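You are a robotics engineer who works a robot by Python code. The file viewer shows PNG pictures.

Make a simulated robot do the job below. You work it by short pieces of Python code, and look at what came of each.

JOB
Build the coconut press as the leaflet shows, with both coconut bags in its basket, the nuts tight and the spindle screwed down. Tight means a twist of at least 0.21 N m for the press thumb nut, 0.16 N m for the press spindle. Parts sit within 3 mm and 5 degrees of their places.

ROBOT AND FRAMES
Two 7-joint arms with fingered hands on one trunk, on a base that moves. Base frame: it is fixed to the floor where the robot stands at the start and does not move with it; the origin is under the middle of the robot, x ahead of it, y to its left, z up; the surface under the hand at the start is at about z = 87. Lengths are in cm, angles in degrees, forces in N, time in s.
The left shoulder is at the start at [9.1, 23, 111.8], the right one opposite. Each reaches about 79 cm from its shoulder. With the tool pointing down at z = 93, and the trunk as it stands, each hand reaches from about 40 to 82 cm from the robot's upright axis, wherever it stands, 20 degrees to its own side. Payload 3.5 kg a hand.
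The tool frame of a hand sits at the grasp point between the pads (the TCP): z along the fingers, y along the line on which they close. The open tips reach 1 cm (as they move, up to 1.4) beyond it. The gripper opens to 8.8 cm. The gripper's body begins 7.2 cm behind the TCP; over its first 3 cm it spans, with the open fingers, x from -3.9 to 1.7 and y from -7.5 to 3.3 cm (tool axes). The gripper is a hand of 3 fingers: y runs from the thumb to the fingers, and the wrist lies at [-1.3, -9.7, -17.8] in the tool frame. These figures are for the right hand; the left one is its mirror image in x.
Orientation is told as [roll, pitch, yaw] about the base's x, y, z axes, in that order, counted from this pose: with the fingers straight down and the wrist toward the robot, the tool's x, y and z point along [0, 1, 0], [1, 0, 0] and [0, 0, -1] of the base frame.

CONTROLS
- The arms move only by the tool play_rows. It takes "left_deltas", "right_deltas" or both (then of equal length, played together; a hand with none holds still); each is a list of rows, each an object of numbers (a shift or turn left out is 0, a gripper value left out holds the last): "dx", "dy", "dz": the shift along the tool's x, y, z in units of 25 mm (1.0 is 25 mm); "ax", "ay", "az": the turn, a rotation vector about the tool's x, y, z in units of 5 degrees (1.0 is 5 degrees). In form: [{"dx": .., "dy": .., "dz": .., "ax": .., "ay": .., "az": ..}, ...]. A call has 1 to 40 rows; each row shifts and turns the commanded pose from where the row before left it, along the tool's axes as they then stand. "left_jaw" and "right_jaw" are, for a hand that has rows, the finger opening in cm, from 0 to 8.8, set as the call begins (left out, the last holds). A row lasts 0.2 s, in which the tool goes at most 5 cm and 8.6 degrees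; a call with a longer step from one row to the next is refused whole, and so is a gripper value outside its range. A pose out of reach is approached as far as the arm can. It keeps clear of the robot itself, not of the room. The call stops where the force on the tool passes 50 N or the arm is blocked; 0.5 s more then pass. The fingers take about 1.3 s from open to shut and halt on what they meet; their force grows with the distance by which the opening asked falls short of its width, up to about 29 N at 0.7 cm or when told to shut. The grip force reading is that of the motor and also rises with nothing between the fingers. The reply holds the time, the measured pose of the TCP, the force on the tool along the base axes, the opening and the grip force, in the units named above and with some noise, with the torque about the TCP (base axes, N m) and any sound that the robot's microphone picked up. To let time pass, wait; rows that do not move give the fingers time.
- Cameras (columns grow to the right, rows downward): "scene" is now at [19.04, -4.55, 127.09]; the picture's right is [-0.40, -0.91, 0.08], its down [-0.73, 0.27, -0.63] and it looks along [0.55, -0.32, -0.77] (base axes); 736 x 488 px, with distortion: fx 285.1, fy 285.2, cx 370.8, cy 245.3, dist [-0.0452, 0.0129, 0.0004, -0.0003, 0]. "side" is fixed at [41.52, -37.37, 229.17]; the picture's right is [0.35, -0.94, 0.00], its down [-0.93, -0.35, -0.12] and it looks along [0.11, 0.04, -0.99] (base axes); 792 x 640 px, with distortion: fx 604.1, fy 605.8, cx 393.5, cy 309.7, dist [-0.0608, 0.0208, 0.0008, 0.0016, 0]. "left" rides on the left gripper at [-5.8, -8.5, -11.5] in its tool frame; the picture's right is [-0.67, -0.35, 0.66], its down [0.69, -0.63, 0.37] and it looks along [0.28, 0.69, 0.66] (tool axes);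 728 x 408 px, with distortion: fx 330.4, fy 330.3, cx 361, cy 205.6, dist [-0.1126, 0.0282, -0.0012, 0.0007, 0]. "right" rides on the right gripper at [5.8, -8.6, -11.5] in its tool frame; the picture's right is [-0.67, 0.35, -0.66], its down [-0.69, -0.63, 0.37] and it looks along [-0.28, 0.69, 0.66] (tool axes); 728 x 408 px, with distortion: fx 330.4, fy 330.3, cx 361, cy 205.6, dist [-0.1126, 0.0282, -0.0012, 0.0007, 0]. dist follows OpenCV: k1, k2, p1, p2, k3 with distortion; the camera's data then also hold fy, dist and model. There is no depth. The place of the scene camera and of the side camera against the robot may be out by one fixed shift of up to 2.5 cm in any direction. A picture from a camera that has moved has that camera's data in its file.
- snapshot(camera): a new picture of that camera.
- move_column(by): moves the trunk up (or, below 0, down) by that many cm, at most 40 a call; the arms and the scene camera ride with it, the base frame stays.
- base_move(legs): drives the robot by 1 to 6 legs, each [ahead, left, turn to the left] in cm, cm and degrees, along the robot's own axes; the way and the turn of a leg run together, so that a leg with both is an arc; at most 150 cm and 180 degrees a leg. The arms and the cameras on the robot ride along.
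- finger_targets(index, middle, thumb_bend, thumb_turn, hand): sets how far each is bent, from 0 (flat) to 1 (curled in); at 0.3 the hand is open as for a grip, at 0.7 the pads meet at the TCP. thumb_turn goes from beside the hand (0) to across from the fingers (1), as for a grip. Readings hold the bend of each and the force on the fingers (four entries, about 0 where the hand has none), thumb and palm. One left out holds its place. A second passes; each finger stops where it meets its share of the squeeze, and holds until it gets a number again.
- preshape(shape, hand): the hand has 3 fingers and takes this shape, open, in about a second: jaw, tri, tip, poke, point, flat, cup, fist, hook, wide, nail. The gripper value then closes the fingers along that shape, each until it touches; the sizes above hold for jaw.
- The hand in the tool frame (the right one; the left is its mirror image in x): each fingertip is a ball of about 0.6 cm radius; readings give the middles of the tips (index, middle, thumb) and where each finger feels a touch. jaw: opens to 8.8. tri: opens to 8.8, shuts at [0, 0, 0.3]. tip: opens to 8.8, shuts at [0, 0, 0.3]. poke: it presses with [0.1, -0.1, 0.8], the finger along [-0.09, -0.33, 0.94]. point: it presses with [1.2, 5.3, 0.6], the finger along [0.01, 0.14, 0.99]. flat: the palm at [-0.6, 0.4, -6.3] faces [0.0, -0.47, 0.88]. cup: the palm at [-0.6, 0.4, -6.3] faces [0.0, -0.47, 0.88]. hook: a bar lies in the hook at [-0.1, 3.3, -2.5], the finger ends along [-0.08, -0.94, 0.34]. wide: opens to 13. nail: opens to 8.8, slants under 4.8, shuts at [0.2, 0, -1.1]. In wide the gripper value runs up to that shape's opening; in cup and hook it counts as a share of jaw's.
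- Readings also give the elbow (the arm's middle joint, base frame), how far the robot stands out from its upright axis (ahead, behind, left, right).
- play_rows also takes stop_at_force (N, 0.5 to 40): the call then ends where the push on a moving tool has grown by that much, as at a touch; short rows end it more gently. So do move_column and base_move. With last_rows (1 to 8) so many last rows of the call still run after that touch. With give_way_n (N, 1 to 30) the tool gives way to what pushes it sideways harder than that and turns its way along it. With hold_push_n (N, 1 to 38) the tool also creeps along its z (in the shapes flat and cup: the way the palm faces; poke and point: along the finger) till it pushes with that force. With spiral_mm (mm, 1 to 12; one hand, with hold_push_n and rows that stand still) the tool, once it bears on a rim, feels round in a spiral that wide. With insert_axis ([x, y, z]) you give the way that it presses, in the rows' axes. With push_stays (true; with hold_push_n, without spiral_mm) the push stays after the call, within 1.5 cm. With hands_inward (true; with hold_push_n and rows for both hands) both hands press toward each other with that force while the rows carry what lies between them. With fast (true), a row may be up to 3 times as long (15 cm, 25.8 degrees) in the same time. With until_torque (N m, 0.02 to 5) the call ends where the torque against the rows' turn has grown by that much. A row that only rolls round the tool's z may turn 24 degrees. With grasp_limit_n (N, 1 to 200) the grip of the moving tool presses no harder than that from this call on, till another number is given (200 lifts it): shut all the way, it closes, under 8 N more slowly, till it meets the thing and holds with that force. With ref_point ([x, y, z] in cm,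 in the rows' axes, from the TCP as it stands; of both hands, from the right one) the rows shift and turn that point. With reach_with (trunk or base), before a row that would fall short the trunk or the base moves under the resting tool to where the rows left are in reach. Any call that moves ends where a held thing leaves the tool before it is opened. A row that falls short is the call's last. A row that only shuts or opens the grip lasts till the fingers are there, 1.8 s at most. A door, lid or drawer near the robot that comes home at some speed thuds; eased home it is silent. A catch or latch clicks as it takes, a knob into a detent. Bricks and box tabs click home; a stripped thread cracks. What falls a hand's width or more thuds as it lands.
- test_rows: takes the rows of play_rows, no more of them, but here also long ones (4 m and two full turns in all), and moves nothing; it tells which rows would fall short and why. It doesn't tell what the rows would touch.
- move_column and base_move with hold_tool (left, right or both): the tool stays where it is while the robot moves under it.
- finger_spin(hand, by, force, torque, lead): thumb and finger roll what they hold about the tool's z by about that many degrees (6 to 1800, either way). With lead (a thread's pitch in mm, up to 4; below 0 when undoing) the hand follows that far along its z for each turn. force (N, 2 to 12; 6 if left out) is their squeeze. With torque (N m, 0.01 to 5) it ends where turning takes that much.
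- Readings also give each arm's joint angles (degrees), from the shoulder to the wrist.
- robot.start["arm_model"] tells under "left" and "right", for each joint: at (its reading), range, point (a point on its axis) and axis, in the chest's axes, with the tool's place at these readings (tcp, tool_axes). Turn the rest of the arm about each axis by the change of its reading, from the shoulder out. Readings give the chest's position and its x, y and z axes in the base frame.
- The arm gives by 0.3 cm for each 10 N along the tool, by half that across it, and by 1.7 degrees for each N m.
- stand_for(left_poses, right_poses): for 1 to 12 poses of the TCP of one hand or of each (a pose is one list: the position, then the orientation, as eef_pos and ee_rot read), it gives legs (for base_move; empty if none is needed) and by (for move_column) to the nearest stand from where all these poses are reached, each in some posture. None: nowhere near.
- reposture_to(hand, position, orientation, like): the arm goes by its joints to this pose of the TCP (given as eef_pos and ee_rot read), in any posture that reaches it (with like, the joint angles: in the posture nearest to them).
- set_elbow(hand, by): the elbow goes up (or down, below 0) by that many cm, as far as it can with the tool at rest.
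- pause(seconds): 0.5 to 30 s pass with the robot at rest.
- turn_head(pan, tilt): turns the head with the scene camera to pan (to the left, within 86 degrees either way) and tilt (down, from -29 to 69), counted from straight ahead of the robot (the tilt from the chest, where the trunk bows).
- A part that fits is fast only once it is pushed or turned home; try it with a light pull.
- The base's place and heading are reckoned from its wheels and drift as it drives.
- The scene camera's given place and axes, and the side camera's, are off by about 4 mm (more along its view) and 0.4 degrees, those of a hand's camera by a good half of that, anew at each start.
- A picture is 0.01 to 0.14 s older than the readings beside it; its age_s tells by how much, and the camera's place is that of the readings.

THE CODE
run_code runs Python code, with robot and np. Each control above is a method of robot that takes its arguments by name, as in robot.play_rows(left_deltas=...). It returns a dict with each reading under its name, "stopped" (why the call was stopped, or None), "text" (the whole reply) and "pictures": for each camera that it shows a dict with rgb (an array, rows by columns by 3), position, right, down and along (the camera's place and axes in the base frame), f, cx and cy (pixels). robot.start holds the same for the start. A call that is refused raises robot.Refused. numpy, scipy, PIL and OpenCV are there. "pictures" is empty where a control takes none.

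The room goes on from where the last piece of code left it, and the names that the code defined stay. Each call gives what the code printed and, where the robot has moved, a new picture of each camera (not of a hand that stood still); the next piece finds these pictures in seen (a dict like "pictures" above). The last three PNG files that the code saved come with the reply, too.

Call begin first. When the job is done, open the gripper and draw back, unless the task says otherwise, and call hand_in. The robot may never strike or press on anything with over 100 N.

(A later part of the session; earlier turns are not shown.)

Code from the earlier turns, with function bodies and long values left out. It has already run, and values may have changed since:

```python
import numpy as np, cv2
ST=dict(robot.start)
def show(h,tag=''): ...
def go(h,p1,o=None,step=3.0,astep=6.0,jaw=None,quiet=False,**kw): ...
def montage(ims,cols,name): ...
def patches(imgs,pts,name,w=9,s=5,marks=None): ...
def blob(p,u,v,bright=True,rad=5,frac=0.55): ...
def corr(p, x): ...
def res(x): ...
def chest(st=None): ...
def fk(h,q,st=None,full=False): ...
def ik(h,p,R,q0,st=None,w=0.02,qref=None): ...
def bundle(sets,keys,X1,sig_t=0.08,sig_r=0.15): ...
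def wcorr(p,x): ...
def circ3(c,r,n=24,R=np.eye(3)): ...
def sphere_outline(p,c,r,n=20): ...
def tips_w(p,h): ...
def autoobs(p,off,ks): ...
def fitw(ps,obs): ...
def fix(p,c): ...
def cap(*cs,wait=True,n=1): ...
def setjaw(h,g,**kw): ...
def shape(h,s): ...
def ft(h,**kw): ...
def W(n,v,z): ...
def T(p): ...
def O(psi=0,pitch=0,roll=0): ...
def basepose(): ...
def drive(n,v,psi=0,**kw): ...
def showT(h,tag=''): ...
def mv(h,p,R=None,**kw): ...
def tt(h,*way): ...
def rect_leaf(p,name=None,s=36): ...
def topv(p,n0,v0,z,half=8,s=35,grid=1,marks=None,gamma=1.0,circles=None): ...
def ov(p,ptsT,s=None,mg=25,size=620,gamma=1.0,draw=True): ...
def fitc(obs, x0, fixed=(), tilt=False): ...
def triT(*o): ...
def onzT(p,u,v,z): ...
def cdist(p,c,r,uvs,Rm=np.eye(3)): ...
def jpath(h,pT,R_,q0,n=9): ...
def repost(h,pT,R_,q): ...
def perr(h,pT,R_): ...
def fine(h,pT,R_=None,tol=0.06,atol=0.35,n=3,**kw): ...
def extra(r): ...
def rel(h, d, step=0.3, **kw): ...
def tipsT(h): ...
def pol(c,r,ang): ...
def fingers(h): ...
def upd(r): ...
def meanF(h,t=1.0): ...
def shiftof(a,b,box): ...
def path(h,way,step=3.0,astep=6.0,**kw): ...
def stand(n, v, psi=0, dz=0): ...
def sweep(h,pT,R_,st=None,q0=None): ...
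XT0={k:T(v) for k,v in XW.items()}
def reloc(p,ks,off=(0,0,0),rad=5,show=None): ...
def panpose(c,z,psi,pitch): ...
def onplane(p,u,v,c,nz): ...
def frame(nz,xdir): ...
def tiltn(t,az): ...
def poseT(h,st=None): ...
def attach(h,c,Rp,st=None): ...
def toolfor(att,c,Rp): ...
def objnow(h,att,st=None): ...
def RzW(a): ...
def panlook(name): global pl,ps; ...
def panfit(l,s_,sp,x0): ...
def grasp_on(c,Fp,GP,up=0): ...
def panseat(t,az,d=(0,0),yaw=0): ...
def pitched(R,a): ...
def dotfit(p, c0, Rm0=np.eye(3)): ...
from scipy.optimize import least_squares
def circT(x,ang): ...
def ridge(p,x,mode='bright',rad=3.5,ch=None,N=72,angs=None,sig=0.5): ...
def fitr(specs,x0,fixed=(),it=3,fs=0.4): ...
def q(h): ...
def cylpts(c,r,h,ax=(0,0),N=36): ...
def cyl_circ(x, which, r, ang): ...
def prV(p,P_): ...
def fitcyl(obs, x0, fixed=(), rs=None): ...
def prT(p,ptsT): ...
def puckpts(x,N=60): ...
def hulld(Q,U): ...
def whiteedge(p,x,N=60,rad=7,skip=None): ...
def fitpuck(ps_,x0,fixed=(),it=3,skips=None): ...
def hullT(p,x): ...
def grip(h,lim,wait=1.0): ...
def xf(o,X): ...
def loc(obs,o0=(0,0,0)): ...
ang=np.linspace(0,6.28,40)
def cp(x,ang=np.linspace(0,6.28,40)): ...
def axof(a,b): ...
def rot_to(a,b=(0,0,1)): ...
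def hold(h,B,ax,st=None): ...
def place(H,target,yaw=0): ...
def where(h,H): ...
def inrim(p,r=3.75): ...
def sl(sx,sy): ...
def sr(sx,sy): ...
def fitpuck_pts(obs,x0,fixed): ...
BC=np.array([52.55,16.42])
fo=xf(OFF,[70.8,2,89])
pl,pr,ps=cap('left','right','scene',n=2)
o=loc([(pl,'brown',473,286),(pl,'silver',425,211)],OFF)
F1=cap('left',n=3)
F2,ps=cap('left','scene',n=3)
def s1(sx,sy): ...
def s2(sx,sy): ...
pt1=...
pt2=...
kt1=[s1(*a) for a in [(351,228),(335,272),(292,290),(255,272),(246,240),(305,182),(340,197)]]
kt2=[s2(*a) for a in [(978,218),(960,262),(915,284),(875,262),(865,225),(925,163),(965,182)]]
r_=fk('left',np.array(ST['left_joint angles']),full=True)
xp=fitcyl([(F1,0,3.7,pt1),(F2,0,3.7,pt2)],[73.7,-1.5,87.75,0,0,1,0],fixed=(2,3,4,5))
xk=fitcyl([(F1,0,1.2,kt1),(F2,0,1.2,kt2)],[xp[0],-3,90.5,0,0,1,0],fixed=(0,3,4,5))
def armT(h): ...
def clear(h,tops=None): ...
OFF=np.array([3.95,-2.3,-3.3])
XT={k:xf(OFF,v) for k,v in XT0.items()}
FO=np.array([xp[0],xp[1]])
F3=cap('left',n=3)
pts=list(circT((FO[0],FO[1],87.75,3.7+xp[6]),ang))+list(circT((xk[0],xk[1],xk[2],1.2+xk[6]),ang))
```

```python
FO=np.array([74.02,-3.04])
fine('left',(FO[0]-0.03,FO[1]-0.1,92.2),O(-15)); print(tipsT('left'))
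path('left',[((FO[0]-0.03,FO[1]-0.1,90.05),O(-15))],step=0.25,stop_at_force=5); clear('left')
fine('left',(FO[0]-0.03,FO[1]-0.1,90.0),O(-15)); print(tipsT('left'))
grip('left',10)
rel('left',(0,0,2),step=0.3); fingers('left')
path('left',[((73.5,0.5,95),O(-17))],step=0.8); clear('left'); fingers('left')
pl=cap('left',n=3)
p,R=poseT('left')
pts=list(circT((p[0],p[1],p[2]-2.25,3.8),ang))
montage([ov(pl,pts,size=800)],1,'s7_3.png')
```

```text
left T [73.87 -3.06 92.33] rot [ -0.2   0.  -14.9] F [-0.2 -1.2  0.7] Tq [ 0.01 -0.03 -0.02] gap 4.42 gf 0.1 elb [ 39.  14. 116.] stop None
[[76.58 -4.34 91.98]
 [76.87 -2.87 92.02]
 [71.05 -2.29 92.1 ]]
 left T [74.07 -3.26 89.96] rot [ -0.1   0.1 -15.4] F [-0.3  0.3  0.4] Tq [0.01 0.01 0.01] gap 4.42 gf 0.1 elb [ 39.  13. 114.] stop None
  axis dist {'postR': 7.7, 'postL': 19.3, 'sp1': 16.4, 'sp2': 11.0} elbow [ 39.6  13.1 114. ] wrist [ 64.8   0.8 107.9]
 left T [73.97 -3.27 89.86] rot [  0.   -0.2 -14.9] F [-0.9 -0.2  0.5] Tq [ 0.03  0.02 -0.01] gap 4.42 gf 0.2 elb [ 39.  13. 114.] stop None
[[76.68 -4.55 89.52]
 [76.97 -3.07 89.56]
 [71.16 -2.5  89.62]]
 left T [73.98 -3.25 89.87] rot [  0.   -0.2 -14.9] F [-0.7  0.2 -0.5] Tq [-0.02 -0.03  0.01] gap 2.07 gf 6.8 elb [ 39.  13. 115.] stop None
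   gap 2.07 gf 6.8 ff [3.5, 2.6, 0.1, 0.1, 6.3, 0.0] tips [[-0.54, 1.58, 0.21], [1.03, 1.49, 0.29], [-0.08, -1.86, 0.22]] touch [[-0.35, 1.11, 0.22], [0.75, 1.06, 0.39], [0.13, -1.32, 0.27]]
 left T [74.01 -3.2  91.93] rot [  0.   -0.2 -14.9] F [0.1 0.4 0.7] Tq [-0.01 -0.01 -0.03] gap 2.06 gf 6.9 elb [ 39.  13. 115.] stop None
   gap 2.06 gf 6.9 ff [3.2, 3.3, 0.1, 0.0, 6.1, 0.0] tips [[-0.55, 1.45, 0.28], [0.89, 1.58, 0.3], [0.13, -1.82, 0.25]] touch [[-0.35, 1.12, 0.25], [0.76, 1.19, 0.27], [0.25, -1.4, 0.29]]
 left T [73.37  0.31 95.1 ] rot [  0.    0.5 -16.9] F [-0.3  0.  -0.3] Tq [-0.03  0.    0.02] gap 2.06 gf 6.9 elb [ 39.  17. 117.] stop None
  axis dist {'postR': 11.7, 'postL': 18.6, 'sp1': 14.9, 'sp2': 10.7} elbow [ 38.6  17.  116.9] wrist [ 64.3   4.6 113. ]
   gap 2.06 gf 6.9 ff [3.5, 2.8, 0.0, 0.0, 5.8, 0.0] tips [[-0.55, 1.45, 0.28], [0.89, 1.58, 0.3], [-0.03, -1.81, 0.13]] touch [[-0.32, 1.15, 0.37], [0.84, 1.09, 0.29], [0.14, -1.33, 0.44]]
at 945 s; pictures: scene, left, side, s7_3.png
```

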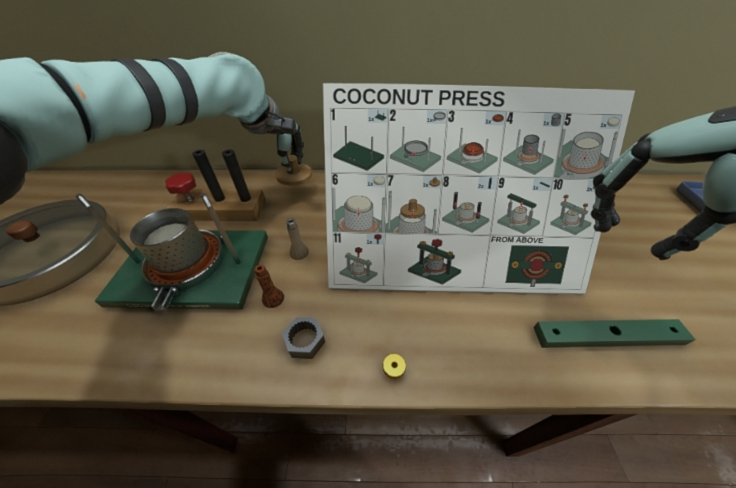

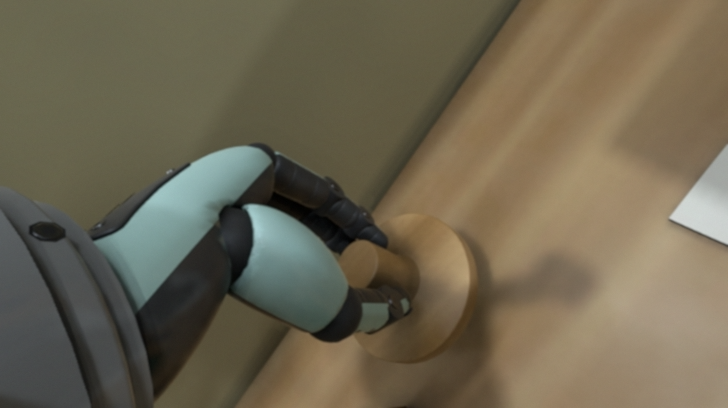

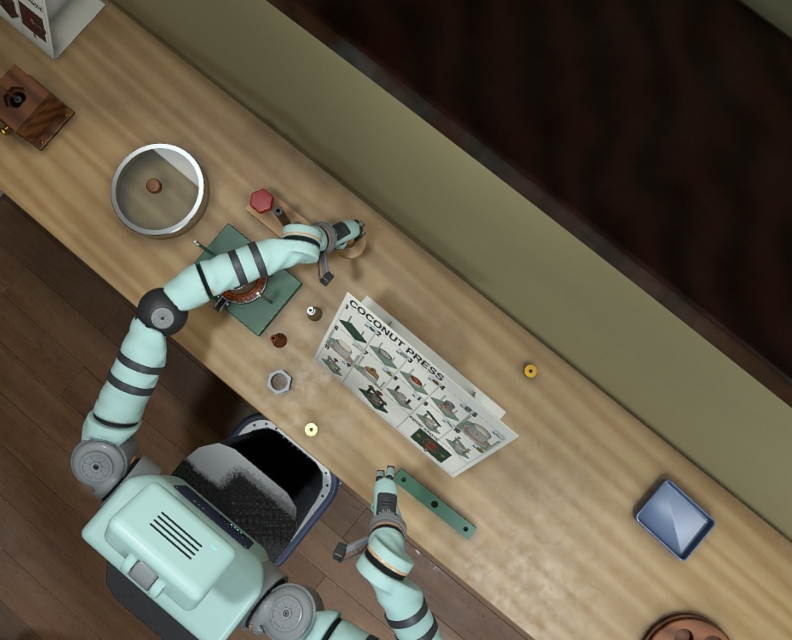

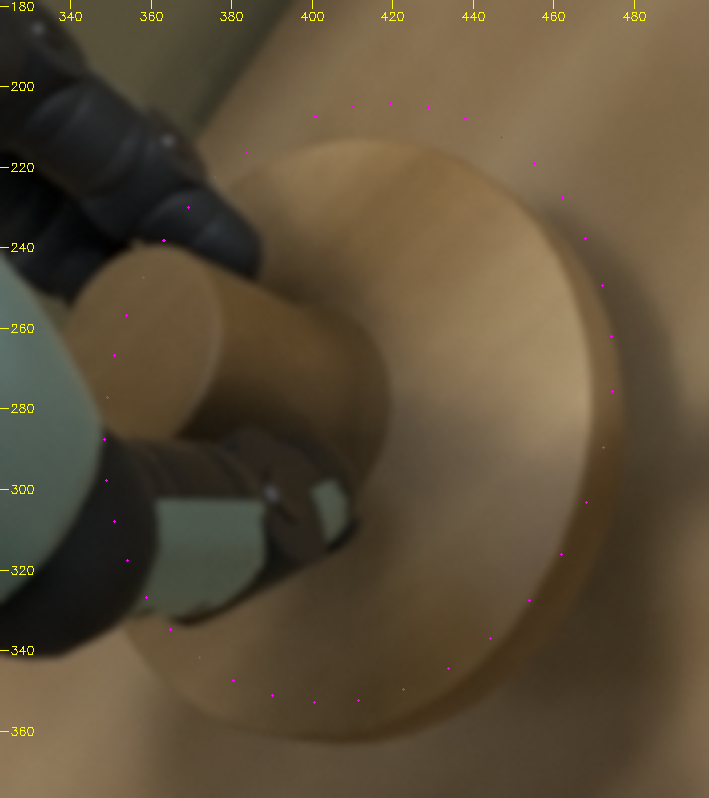

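```python
w=[((73,1.5,108),O(-17)),((62,14,109),O(-10)),((52.5,16.6,108),O(-3)),((52.5,16.6,103),O(-3))]
print(tt('left',*w))
path('left',w,step=1.5,astep=3); clear('left'); fingers('left'); print(q('left'))
w=[((38,-16,110),O(45,8)),((42,-3,109),O(55,10))]
print(tt('right',*w))
path('right',w,step=2.5); print(q('right'))
pl,pr=cap('left','right',n=3)
p,R=poseT('left')
pts=list(circT((p[0],p[1],p[2]-2.25,3.8),ang))+list(circT((*BC,97.6,4.07),ang))
montage([ov(pl,pts,size=750,draw=False),ov(pr,pts,size=750,draw=False)],2,'s7_4.png')
```

```text
every row is in reach
 left T [ 52.72  16.85 102.68] rot [-0.4 -0.3 -3.3] F [-0.4  0.8 -1.2] Tq [-0.    0.04  0.01] gap 2.07 gf 6.3 elb [ 21.  36. 123.] stop None
  axis dist {'postR': 18.0, 'postL': 16.3, 'sp1': 28.1, 'sp2': 28.8} elbow [ 20.3  36.9 123. ] wrist [ 42.6  18.9 120.7]
   gap 2.07 gf 6.3 ff [4.2, 2.8, 0.0, 0.1, 6.4, 0.0] tips [[-0.55, 1.45, 0.28], [0.89, 1.58, 0.3], [-0.03, -1.71, 0.18]] touch [[-0.38, 1.06, 0.26], [0.81, 1.12, 0.32], [0.1, -1.29, 0.28]]
[ 133.   96. -113.  117.  101.  -66.   69.]
every row is in reach
 right T [ 41.79  -2.97 108.94] rot [ 0.  10.3 55.2] F [-0.7 -0.1  0.3] Tq [ 0.03 -0.01  0.02] gap 2.91 gf 0.1 elb [ 36. -37. 120.] stop None
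[ 114.   30.  -58.   94.  122. -101.   65.]
at 956 s; pictures: scene, right, left, side, s7_4.png
```

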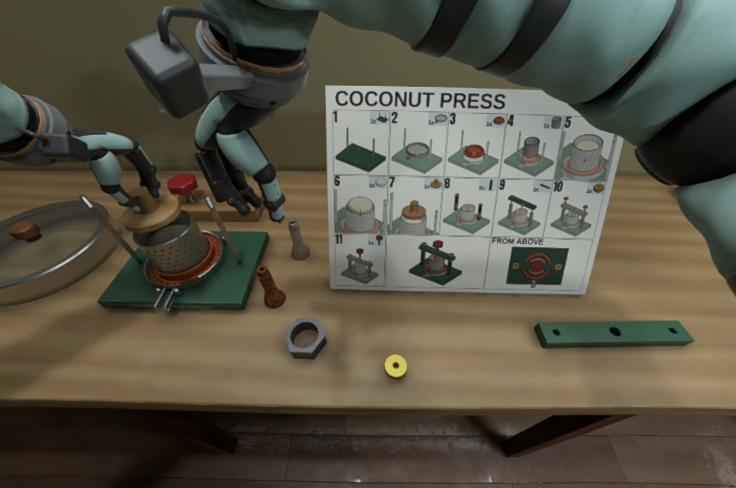

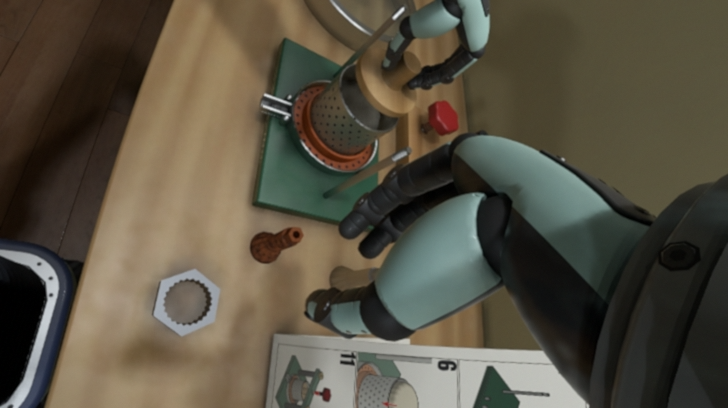

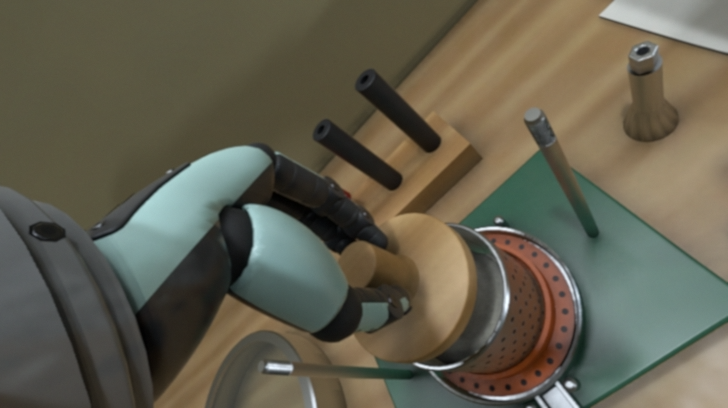

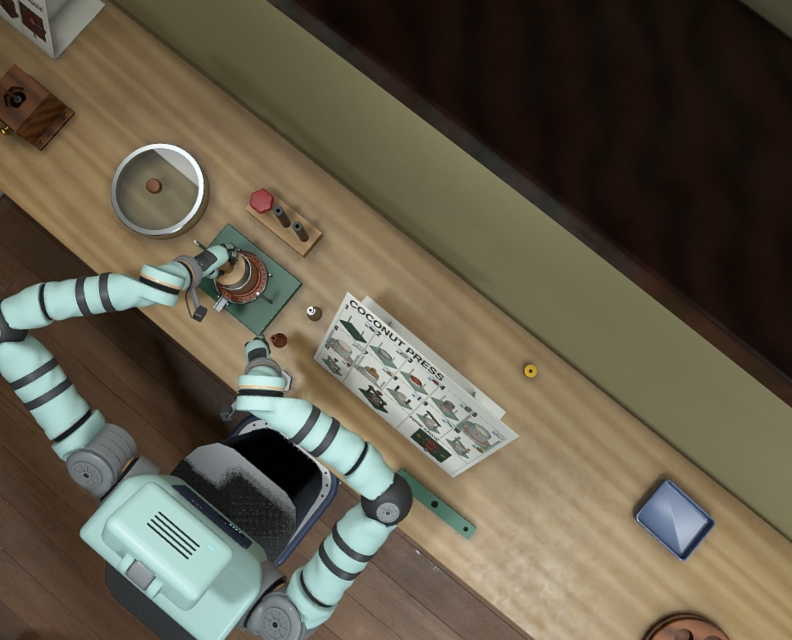

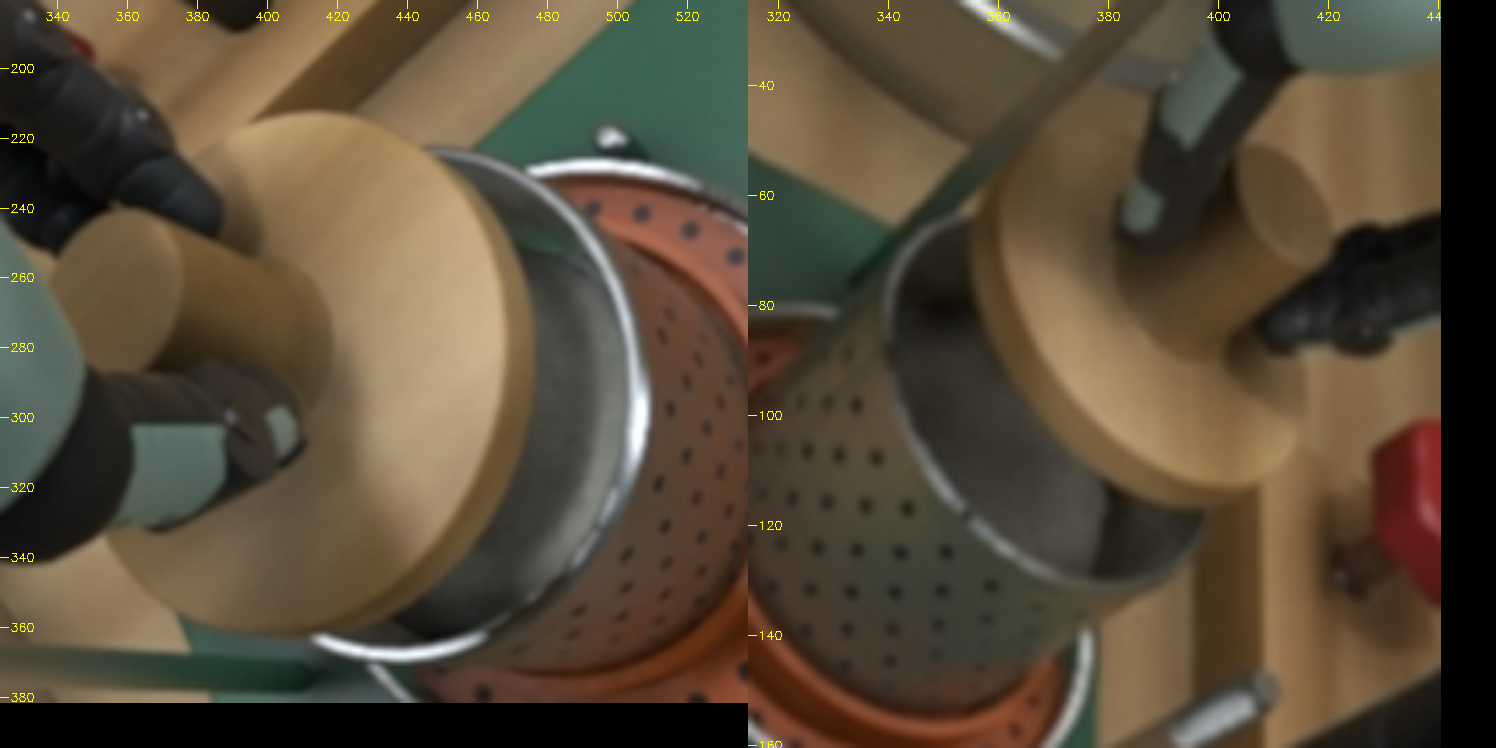

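```python
def sl(sx,sy): return (340+(sx-57)/3.5,200+(sy-68)/3.493)
def sr(sx,sy): return (320+(sx-778)/5.5,40+(sy-85)/5.5)
ptL=[sl(*a) for a in [(320,111),(255,122),(205,148),(385,125),(450,180),(492,260),(506,345),(497,440),(455,535),(390,598),(260,633),(180,610),(125,558)]]
pbL=[sl(*a) for a in [(532,300),(536,370),(520,470),(475,550),(400,610)]]
ktL=[sl(*a) for a in [(130,209),(165,225),(182,275),(168,330),(135,368),(85,225),(60,265)]]
ptR=[sr(*a) for a in [(998,215),(1012,290),(1060,380),(1130,450),(1210,485),(1270,475),(1300,435),(1005,160)]]
pbR=[sr(*a) for a in [(972,240),(985,310),(1030,395),(1100,468),(1180,505)]]
ktR=[sr(*a) for a in [(1238,180),(1262,145),(1305,165),(1330,225),(1300,263),(1258,235)]]
def fitfol(obs,x0,fixed=()):
    # x: n,v,z(plate top),a,b,thick,r,knob h,knob r
    angs=np.linspace(0,2*np.pi,121); x0=np.array(x0,float); free=[i for i in range(len(x0)) if i not in fixed]
    def res(y):
        x=x0.copy(); x[free]=y; o=[]
        for p,k,uv in obs:
            wh,r={'t':(0,x[6]),'b':(x[5],x[6]),'k':(-x[7],x[8])}[k]
            Q=prT(p,cyl_circ([*x[:5],1.0],wh,r,angs)); o.append(hulld(Q,np.array(uv)))
        return np.concatenate(o)
    s=least_squares(res,x0[free]+0.003,loss='soft_l1',f_scale=0.7); x=x0.copy(); x[free]=s.x
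    print('fol',np.round(x,2),round(float(np.sqrt((s.fun**2).mean())),2)); return x
x0=[p[0]-0.2,p[1]+0.3,p[2]-2.2,0,0,0.75,3.8,3.3,1.19]
xf1=fitfol([(pl,'t',ptL),(pl,'b',pbL),(pl,'k',ktL),(pr,'t',ptR),(pr,'b',pbR),(pr,'k',ktR)],x0)
xf2=fitfol([(pl,'t',ptL),(pl,'b',pbL),(pl,'k',ktL)],xf1,fixed=(5,6,7,8))
xf3=fitfol([(pr,'t',ptR),(pr,'b',pbR),(pr,'k',ktR)],xf1,fixed=(2,5,6,7,8))
sL=(pl,dict(mode='bright',angs=np.arange(165,325,5),rad=5)); sR=(pr,dict(mode='bright',angs=np.arange(150,310,6),rad=3))
xb1=fitr([sL,sR],(52.5,16.6,97.6,4.07))
xb2=fitr([sL],(52.5,16.6,97.6,xb1[3]),fixed=(3,)); xb2=fitr([sL],(52.5,16.6,97.6,4.07),fixed=(2,)); xb3=fitr([sR],(52.5,16.6,97.6,4.07),fixed=(2,3))
pts=list(cyl_circ([*xf1[:5],1],0,xf1[6],ang))+list(cyl_circ([*xf1[:5],1],-xf1[7],xf1[8],ang))+list(circT(xb1,ang))
montage([ov(pl,pts,size=750),ov(pr,pts,size=750)],2,'s7_5.png'); print(p)
```

```text
fol [ 52.41  17.33 100.72   1.1    0.63   0.79   3.79   3.28   1.16] 0.91
fol [ 52.4   17.33 100.74   0.99   0.74   0.79   3.79   3.28   1.16] 1.07
fol [ 52.51  17.4  100.72   0.47  -1.28   0.79   3.79   3.28   1.16] 0.42
fit [52.52 17.1  97.38  4.04] n [28, 22] med 0.15
fit [52.96 16.74 96.73  4.04] n [17] med 1.16
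fit [52.53 16.93 97.6   3.94] n [25] med 1.49
fit [52.44 16.93 97.6   4.07] n [21] med 0.19
[ 52.59  17.01 102.83]
at 956 s; pictures: s7_5.png
```

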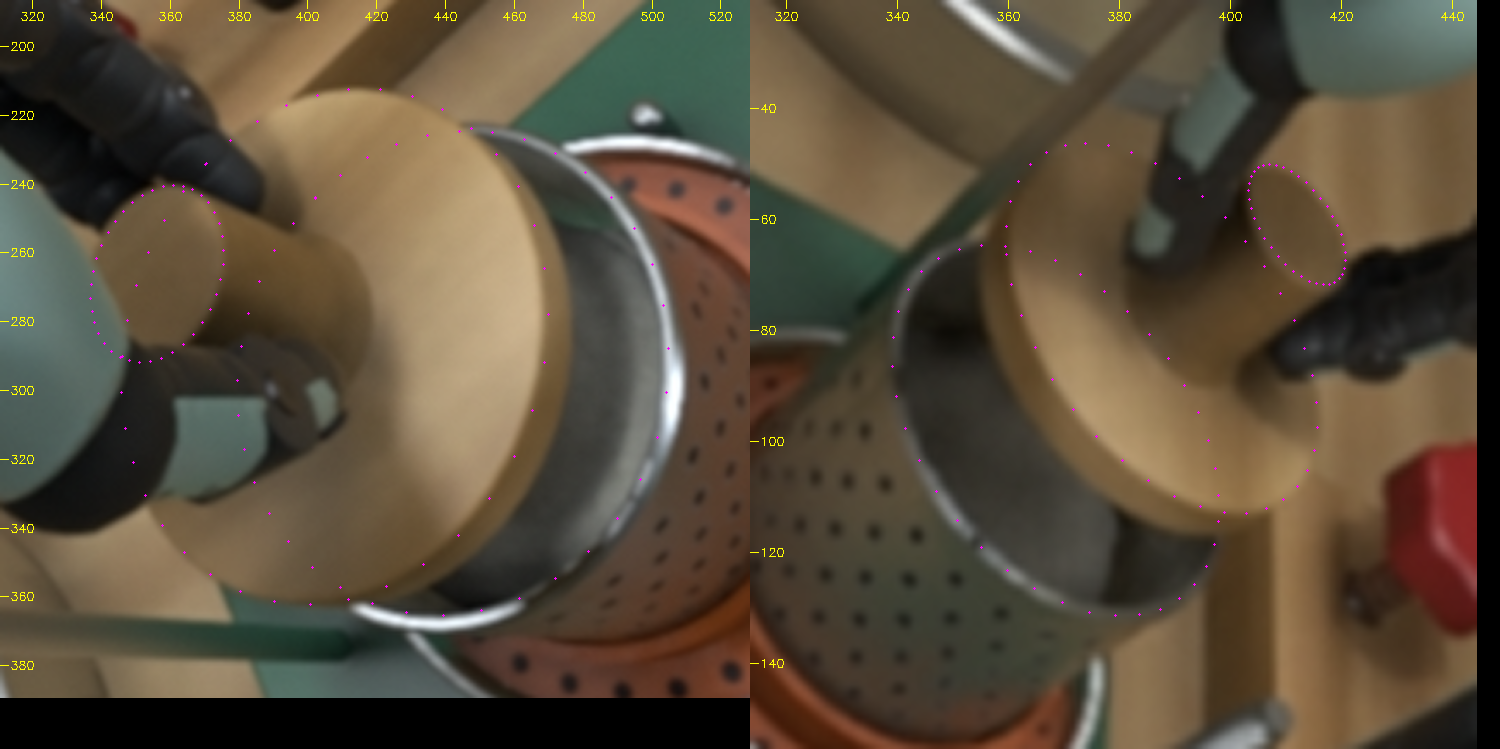

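```python
rL=[sl(*a) for a in [(455,152),(520,174),(580,222),(619,300),(638,400),(600,520),(545,590),(470,640),(400,655),(330,641)]]
rR=[sr(*a) for a in [(960,220),(905,257),(889,320),(900,400),(945,495),(1010,555),(1100,586),(1170,570)]]
xb1=fitcyl([(pl,0,4.07,rL),(pr,0,4.07,rR)],[52.5,17,97.6,0,0,1,0],fixed=(3,4,5))
xb2=fitcyl([(pl,0,4.07,rL)],[52.5,17,97.6,0,0,1,0],fixed=(2,3,4,5))
xb3=fitcyl([(pr,0,4.07,rR)],[52.5,17,97.6,0,0,1,0],fixed=(2,3,4,5))
```

```text
cyl [52.53 17.15 97.42  0.    0.    1.    0.05] rms 0.69
cyl [52.45 17.11 97.6   0.    0.    1.    0.02] rms 0.49
cyl [52.41 16.92 97.6   0.    0.    1.   -0.05] rms 0.5
at 956 s; pictures: none, as the robot has not moved
```

```python
ax=axof(1.0,0.5); HF=hold('left',np.array([52.41,17.33,100.72])-0.79*ax,ax)
BC=np.array([52.5,17.12])
path('left',[place(HF,(*BC,98.7))],step=0.25,astep=0.5)
fine('left',*place(HF,(*BC,98.05)),tol=0.04,n=4); print(where('left',HF))
pl,pr=cap('left','right',n=3)
pts=list(circT((*BC,98.5,4.6),ang))
montage([ov(pl,pts,size=750,draw=False),ov(pr,pts,size=750,draw=False)],2,'s7_6.png')
```

```text
left T [ 52.52  16.63 101.49] rot [ 0.5 -1.2 -3.4] F [ 0.1 -0.6 -0.1] Tq [-0.04 -0.01 -0.01] gap 2.07 gf 7.9 elb [ 20.  37. 123.] stop None
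 left T [ 52.66  16.78 100.98] rot [-0.1 -1.2 -3.3] F [ 0.1 -0.7 -0.3] Tq [-0.01  0.01 -0.01] gap 2.07 gf 7.1 elb [ 21.  37. 123.] stop None
(array([52.52, 17.11, 98.08]), array([0.1, 0.3]))
at 960 s; pictures: scene, left, side, s7_6.png
```

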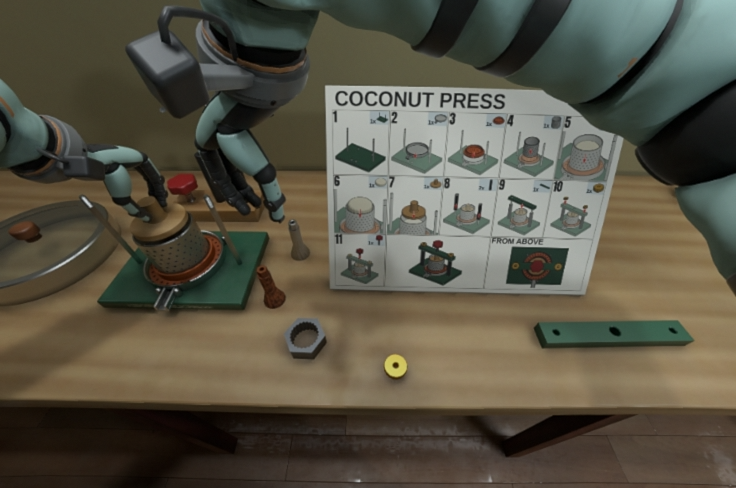

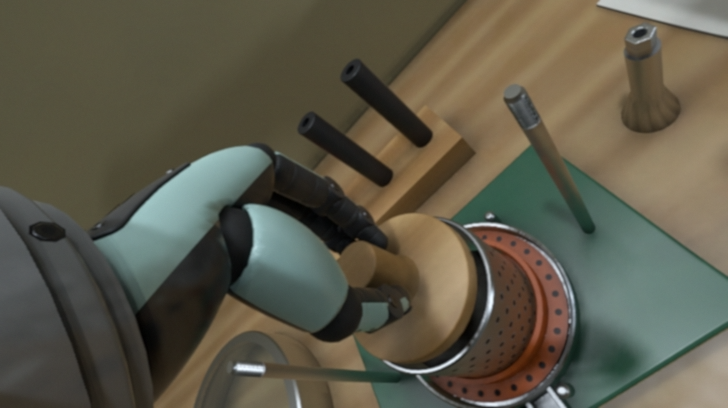

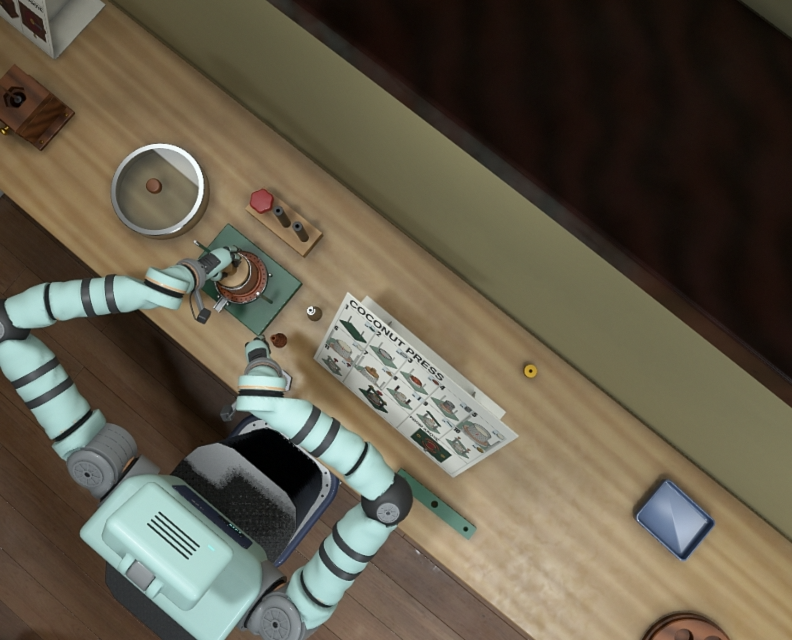

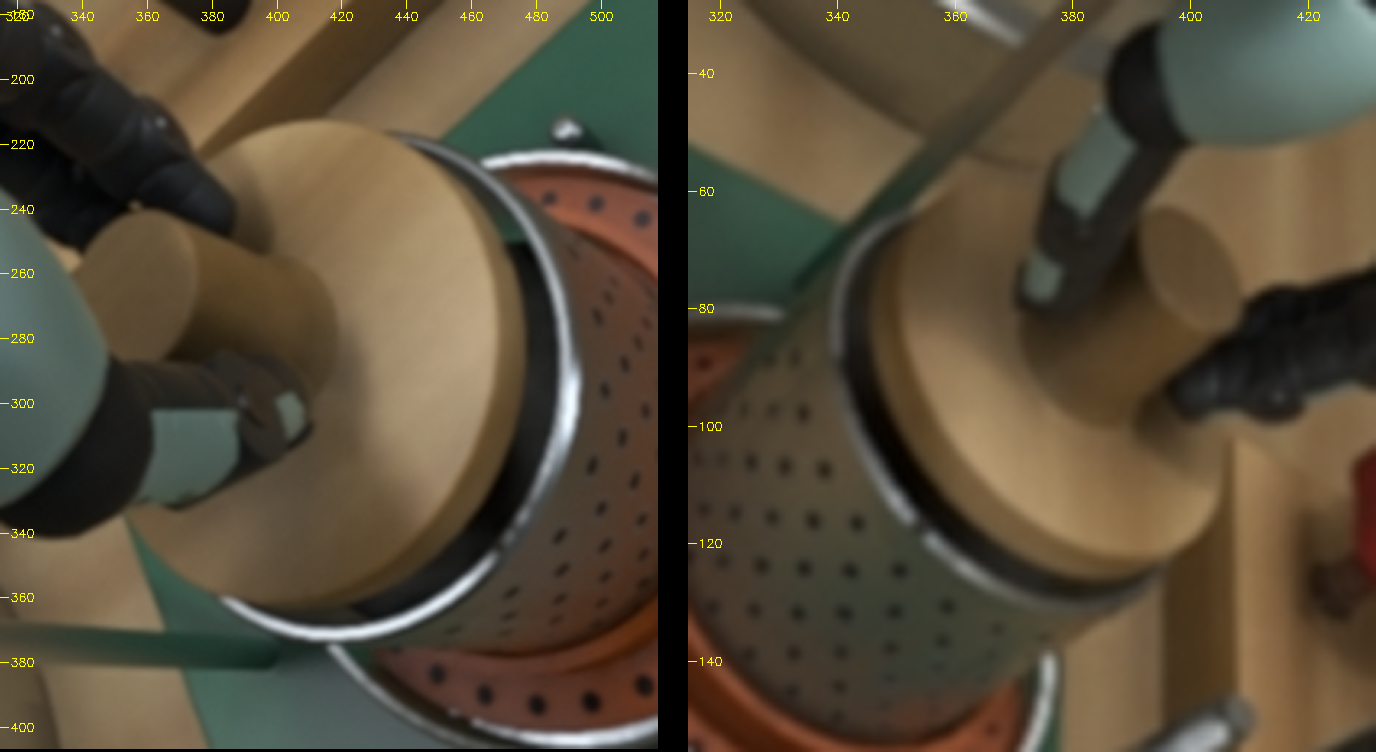

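```python
def sl2(sx,sy): return (340+(sx-82)/3.245,200+(sy-79)/3.24)
def sr2(sx,sy): return (320+(sx-720)/5.88,40+(sy-73)/5.88)
rL=[sl2(*a) for a in [(410,139),(470,165),(525,230),(558,310),(569,390),(550,470),(500,545),(430,610),(340,634),(260,620)]]
rR=[sr2(*a) for a in [(890,220),(850,265),(838,330),(850,410),(900,505),(975,575),(1070,603),(1140,585)]]
pbR2=[sr2(*a) for a in [(872,320),(885,400),(935,490),(1010,553),(1090,578)]]
ptR2=[sr2(*a) for a in [(897,300),(915,385),(965,470),(1040,535),(1120,557),(1185,540),(1218,485)]]
ktR2=[sr2(*a) for a in [(1138,240),(1162,206),(1210,228),(1240,290),(1210,331),(1165,300)]]
B,_=where('left',HF)
xf1=fitfol([(pl,'t',ptL),(pl,'b',pbL),(pl,'k',ktL),(pr,'t',ptR2),(pr,'b',pbR2),(pr,'k',ktR2)],[B[0],B[1],B[2]+0.79,0,0,0.79,3.79,3.28,1.16],fixed=(5,6,7,8))
xb1=fitcyl([(pl,0,4.07,rL),(pr,0,4.07,rR)],[52.5,17,97.6,0,0,1,0],fixed=(3,4,5))
xb2=fitcyl([(pl,0,4.07,rL)],[52.5,17,97.6,0,0,1,0],fixed=(3,4,5,6))
d=xb1[:2]-xf1[:2]; print('need',d,'height',xf1[2]-0.79-xb1[2])
```

```text
fol [52.6  17.16 98.84  0.23  0.34  0.79  3.79  3.28  1.16] 0.88
cyl [52.54 17.2  97.42  0.    0.    1.    0.01] rms 0.75
cyl [52.51 17.18 97.47  0.    0.    1.    0.  ] rms 0.86
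need [-0.05  0.04] height 0.6236820864269106
at 960 s; pictures: none, as the robot has not moved
```

```python
rel('left',(-0.04,0.03,-1.5),step=0.08,stop_at_force=3.5); print(where('left',HF))
if ST['stopped'] is None:
    rel('left',(0,0,-2.4),step=0.08,stop_at_force=3.5); print(where('left',HF))
fingers('left'); print(meanF('left',1))
pl,pr=cap('left','right',n=2)
montage([ov(pl,pts,size=650,draw=False),ov(pr,pts,size=650,draw=False)],2,'s7_7.png')
```

```text
>> stopped in row 14 (left hand): the force on the tool changed by as much as was asked; the commanded pose now lies on the row's line, as far along as the tool got
 left T [ 52.77  16.65 100.13] rot [-0.1 -1.2 -3.3] F [-0.7 -0.8 -0.3] Tq [0.01 0.01 0.  ] gap 2.06 gf 10.0 elb [ 20.  37. 123.] stop stopped in row 14 (left hand): the force on the tool changed by as much as was asked; the commanded pose now lies on the row's line, as far along as the tool got
(array([52.62, 16.98, 97.23]), array([0.1, 0.3]))
   gap 2.06 gf 10.0 ff [4.9, 3.1, 0.1, 0.1, 8.3, 0.0] tips [[-0.64, 1.46, 0.34], [0.99, 1.54, 0.3], [-0.08, -1.63, 0.17]] touch [[-0.29, 1.07, 0.34], [0.76, 1.11, 0.27], [-0.03, -1.23, 0.21]]
(array([-0.35, -1.17,  0.7 ]), array([-0.01, -0.01, -0.01]))
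at 965 s; pictures: scene, left, side, s7_7.png
```

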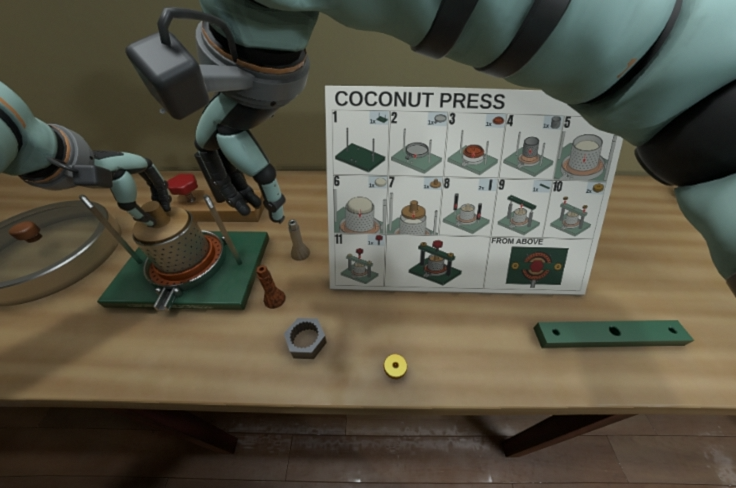

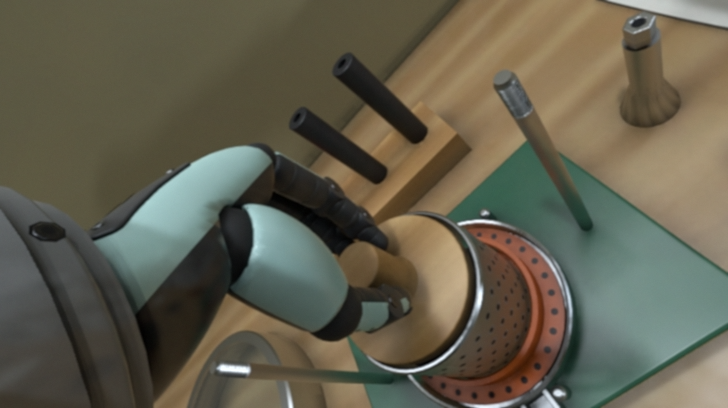

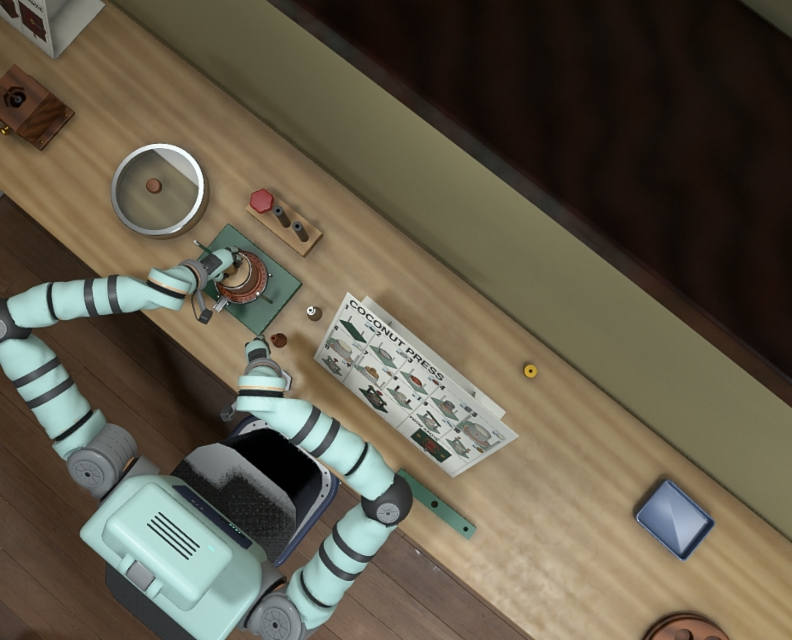

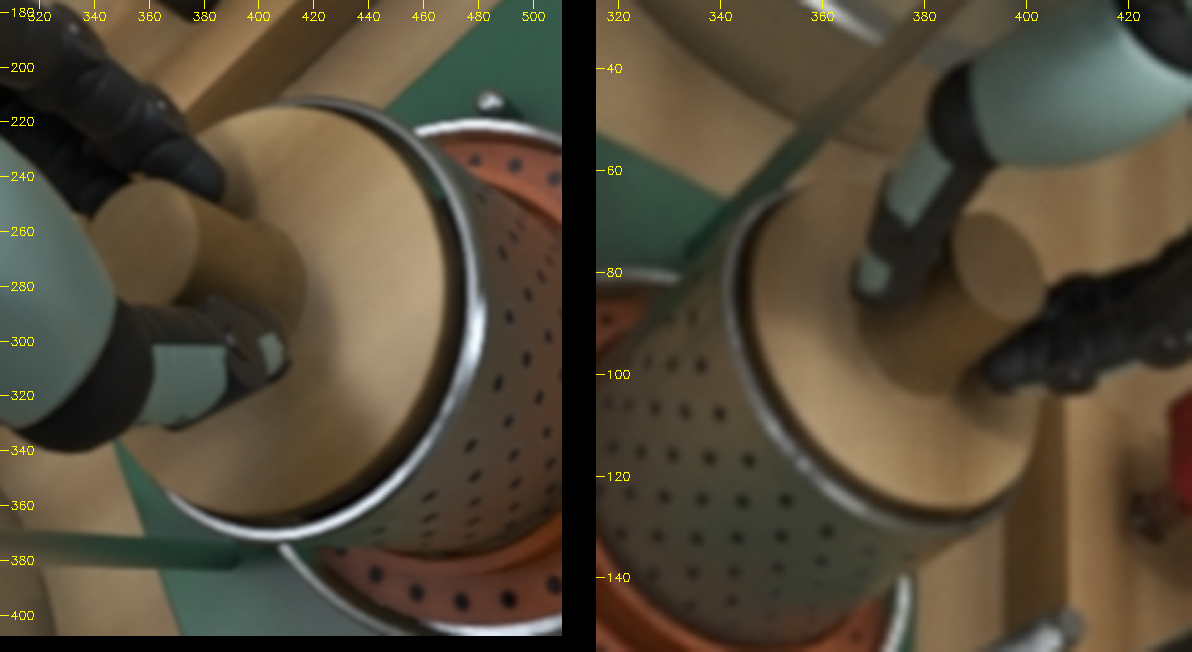

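```python
fine('left',*place(HF,(52.42,17.17,97.5)),tol=0.05,n=4); print(where('left',HF))
for k in range(3):
    B,_=where('left',HF)
    rel('left',(0.6*(52.44-B[0]),0.6*(17.16-B[1]),-0.5),step=0.07,stop_at_force=3.5); print(where('left',HF))
    if ST['stopped']: break
fingers('left')
pl,pr=cap('left','right',n=2)
montage([ov(pl,pts,size=650,draw=False),ov(pr,pts,size=650,draw=False)],2,'s7_8.png')
```

```text
left T [ 52.5   16.81 100.41] rot [-0.1 -0.9 -3.3] F [-0.5 -0.2 -0.1] Tq [-0.06 -0.01 -0.02] gap 1.93 gf 6.8 elb [ 21.  37. 123.] stop None
(array([52.33, 17.14, 97.51]), array([0.4, 0.2]))
 left T [52.69 16.82 99.97] rot [-0.  -0.9 -3.3] F [-0.3 -0.2  0. ] Tq [ 0.01 -0.01  0.  ] gap 1.93 gf 7.1 elb [ 21.  37. 123.] stop None
(array([52.53, 17.15, 97.07]), array([0.4, 0.1]))
 left T [52.7  16.9  99.53] rot [-0.1 -0.9 -3.3] F [ 0.   0.2 -0.3] Tq [-0.02  0.03  0.  ] gap 1.93 gf 7.4 elb [ 21.  37. 123.] stop None
(array([52.54, 17.23, 96.63]), array([0.4, 0.2]))
 left T [52.45 16.77 98.91] rot [-0.1 -0.9 -3.3] F [ 0.  -0.4 -1. ] Tq [-0.04 -0.01  0.  ] gap 1.92 gf 6.3 elb [ 21.  37. 123.] stop None
(array([52.28, 17.1 , 96.01]), array([0.4, 0.2]))
   gap 1.92 gf 6.3 ff [3.7, 2.7, 0.0, 0.1, 5.4, 0.0] tips [[-0.57, 1.43, 0.34], [0.96, 1.6, 0.33], [0.03, -1.72, 0.22]] touch [[-0.3, 1.08, 0.37], [0.94, 1.19, 0.44], [0.26, -1.37, 0.32]]
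at 973 s; pictures: scene, left, side, s7_8.png
```

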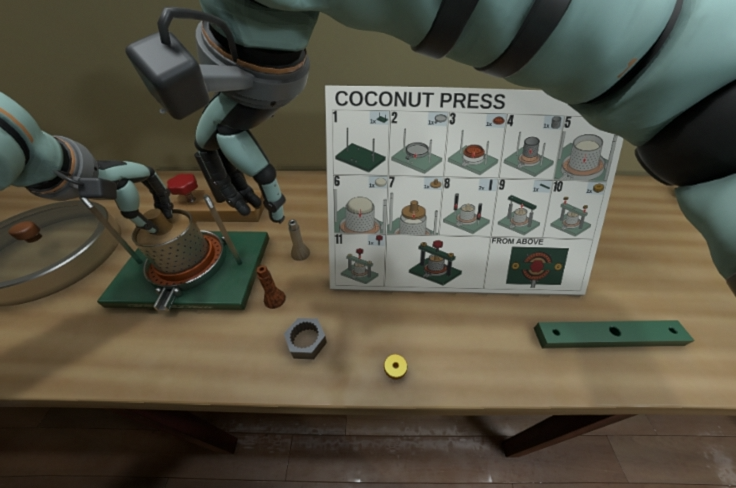

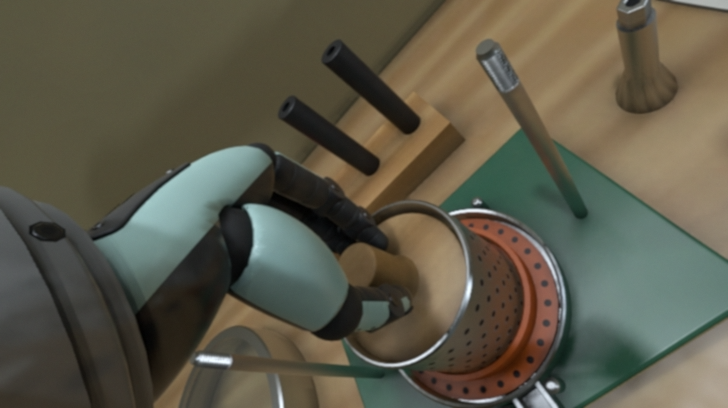

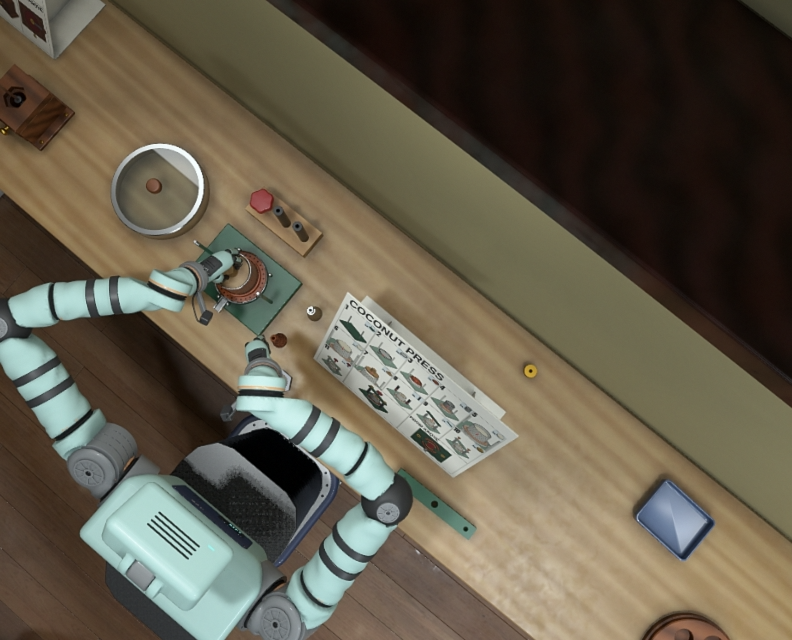

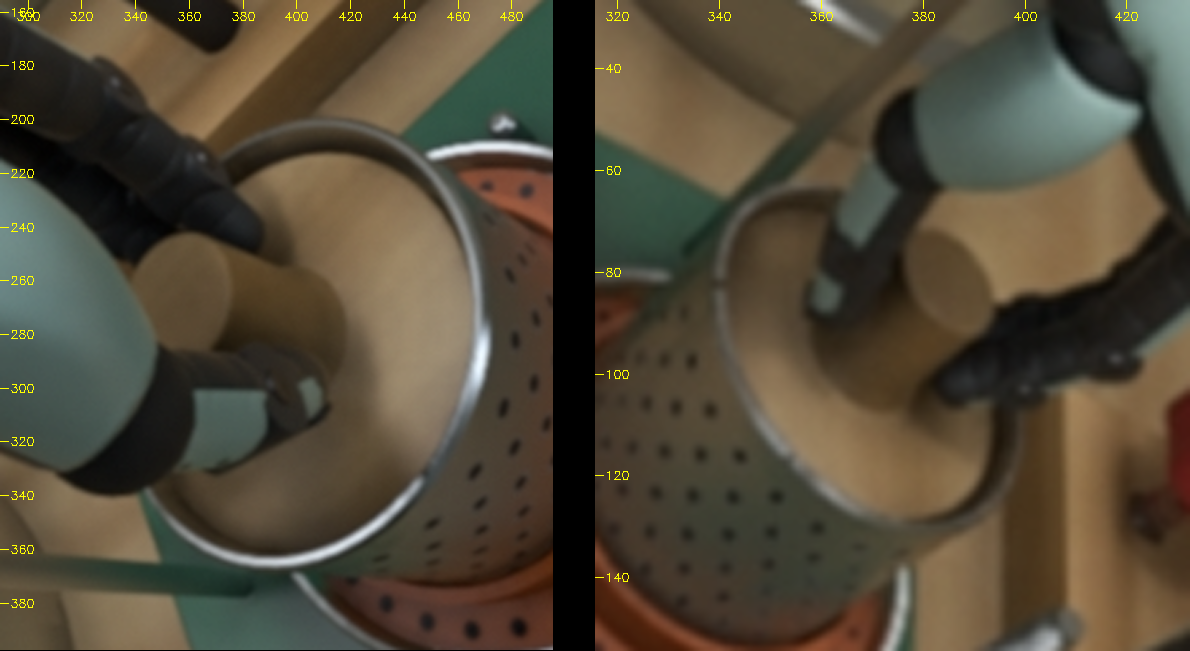

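```python
for k in range(4):
    B,_=where('left',HF)
    rel('left',(0.6*(52.44-B[0]),0.6*(17.13-B[1]),-0.5),step=0.07,stop_at_force=4.5); print(where('left',HF))
    if ST['stopped']: break
fingers('left'); print(meanF('left',1)); print(tipsT('left'))
pl,pr=cap('left','right',n=2)
montage([ov(pl,pts,size=650,draw=False),ov(pr,pts,size=650,draw=False)],2,'s7_9.png')
```

```text
left T [52.54 16.83 98.39] rot [-0.1 -0.9 -3.3] F [ 0.3 -0.4 -1. ] Tq [-0.02 -0.01  0.01] gap 1.92 gf 7.0 elb [ 21.  37. 122.] stop None
(array([52.38, 17.16, 95.49]), array([0.4, 0.2]))
  >> stopped in row 8 (left hand): the force on the tool changed by as much as was asked; the commanded pose now lies on the row's line, as far along as the tool got
 left T [52.57 16.76 98.3 ] rot [-0.1 -0.9 -3.3] F [-0.2  0.   0.9] Tq [ 0.01 -0.01  0.01] gap 1.82 gf 10.2 elb [ 21.  37. 122.] stop stopped in row 8 (left hand): the force on the tool changed by as much as was asked; the commanded pose now lies on the row's line, as far along as the tool got
(array([52.4 , 17.09, 95.4 ]), array([0.4, 0.2]))
   gap 1.82 gf 10.2 ff [5.0, 4.9, 0.1, 0.0, 8.8, 0.0] tips [[-0.52, 1.33, 0.32], [0.81, 1.69, 0.37], [0.12, -1.71, 0.26]] touch [[-0.18, 1.08, 0.33], [0.76, 1.2, 0.38], [0.23, -1.31, 0.26]]
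(array([-0.25,  0.76,  1.4 ]), array([ 0.01,  0.  , -0.03]))
[[53.88 16.16 98.01]
 [54.24 17.71 97.84]
 [50.88 16.78 98.07]]
at 979 s; pictures: scene, left, side, s7_9.png
```

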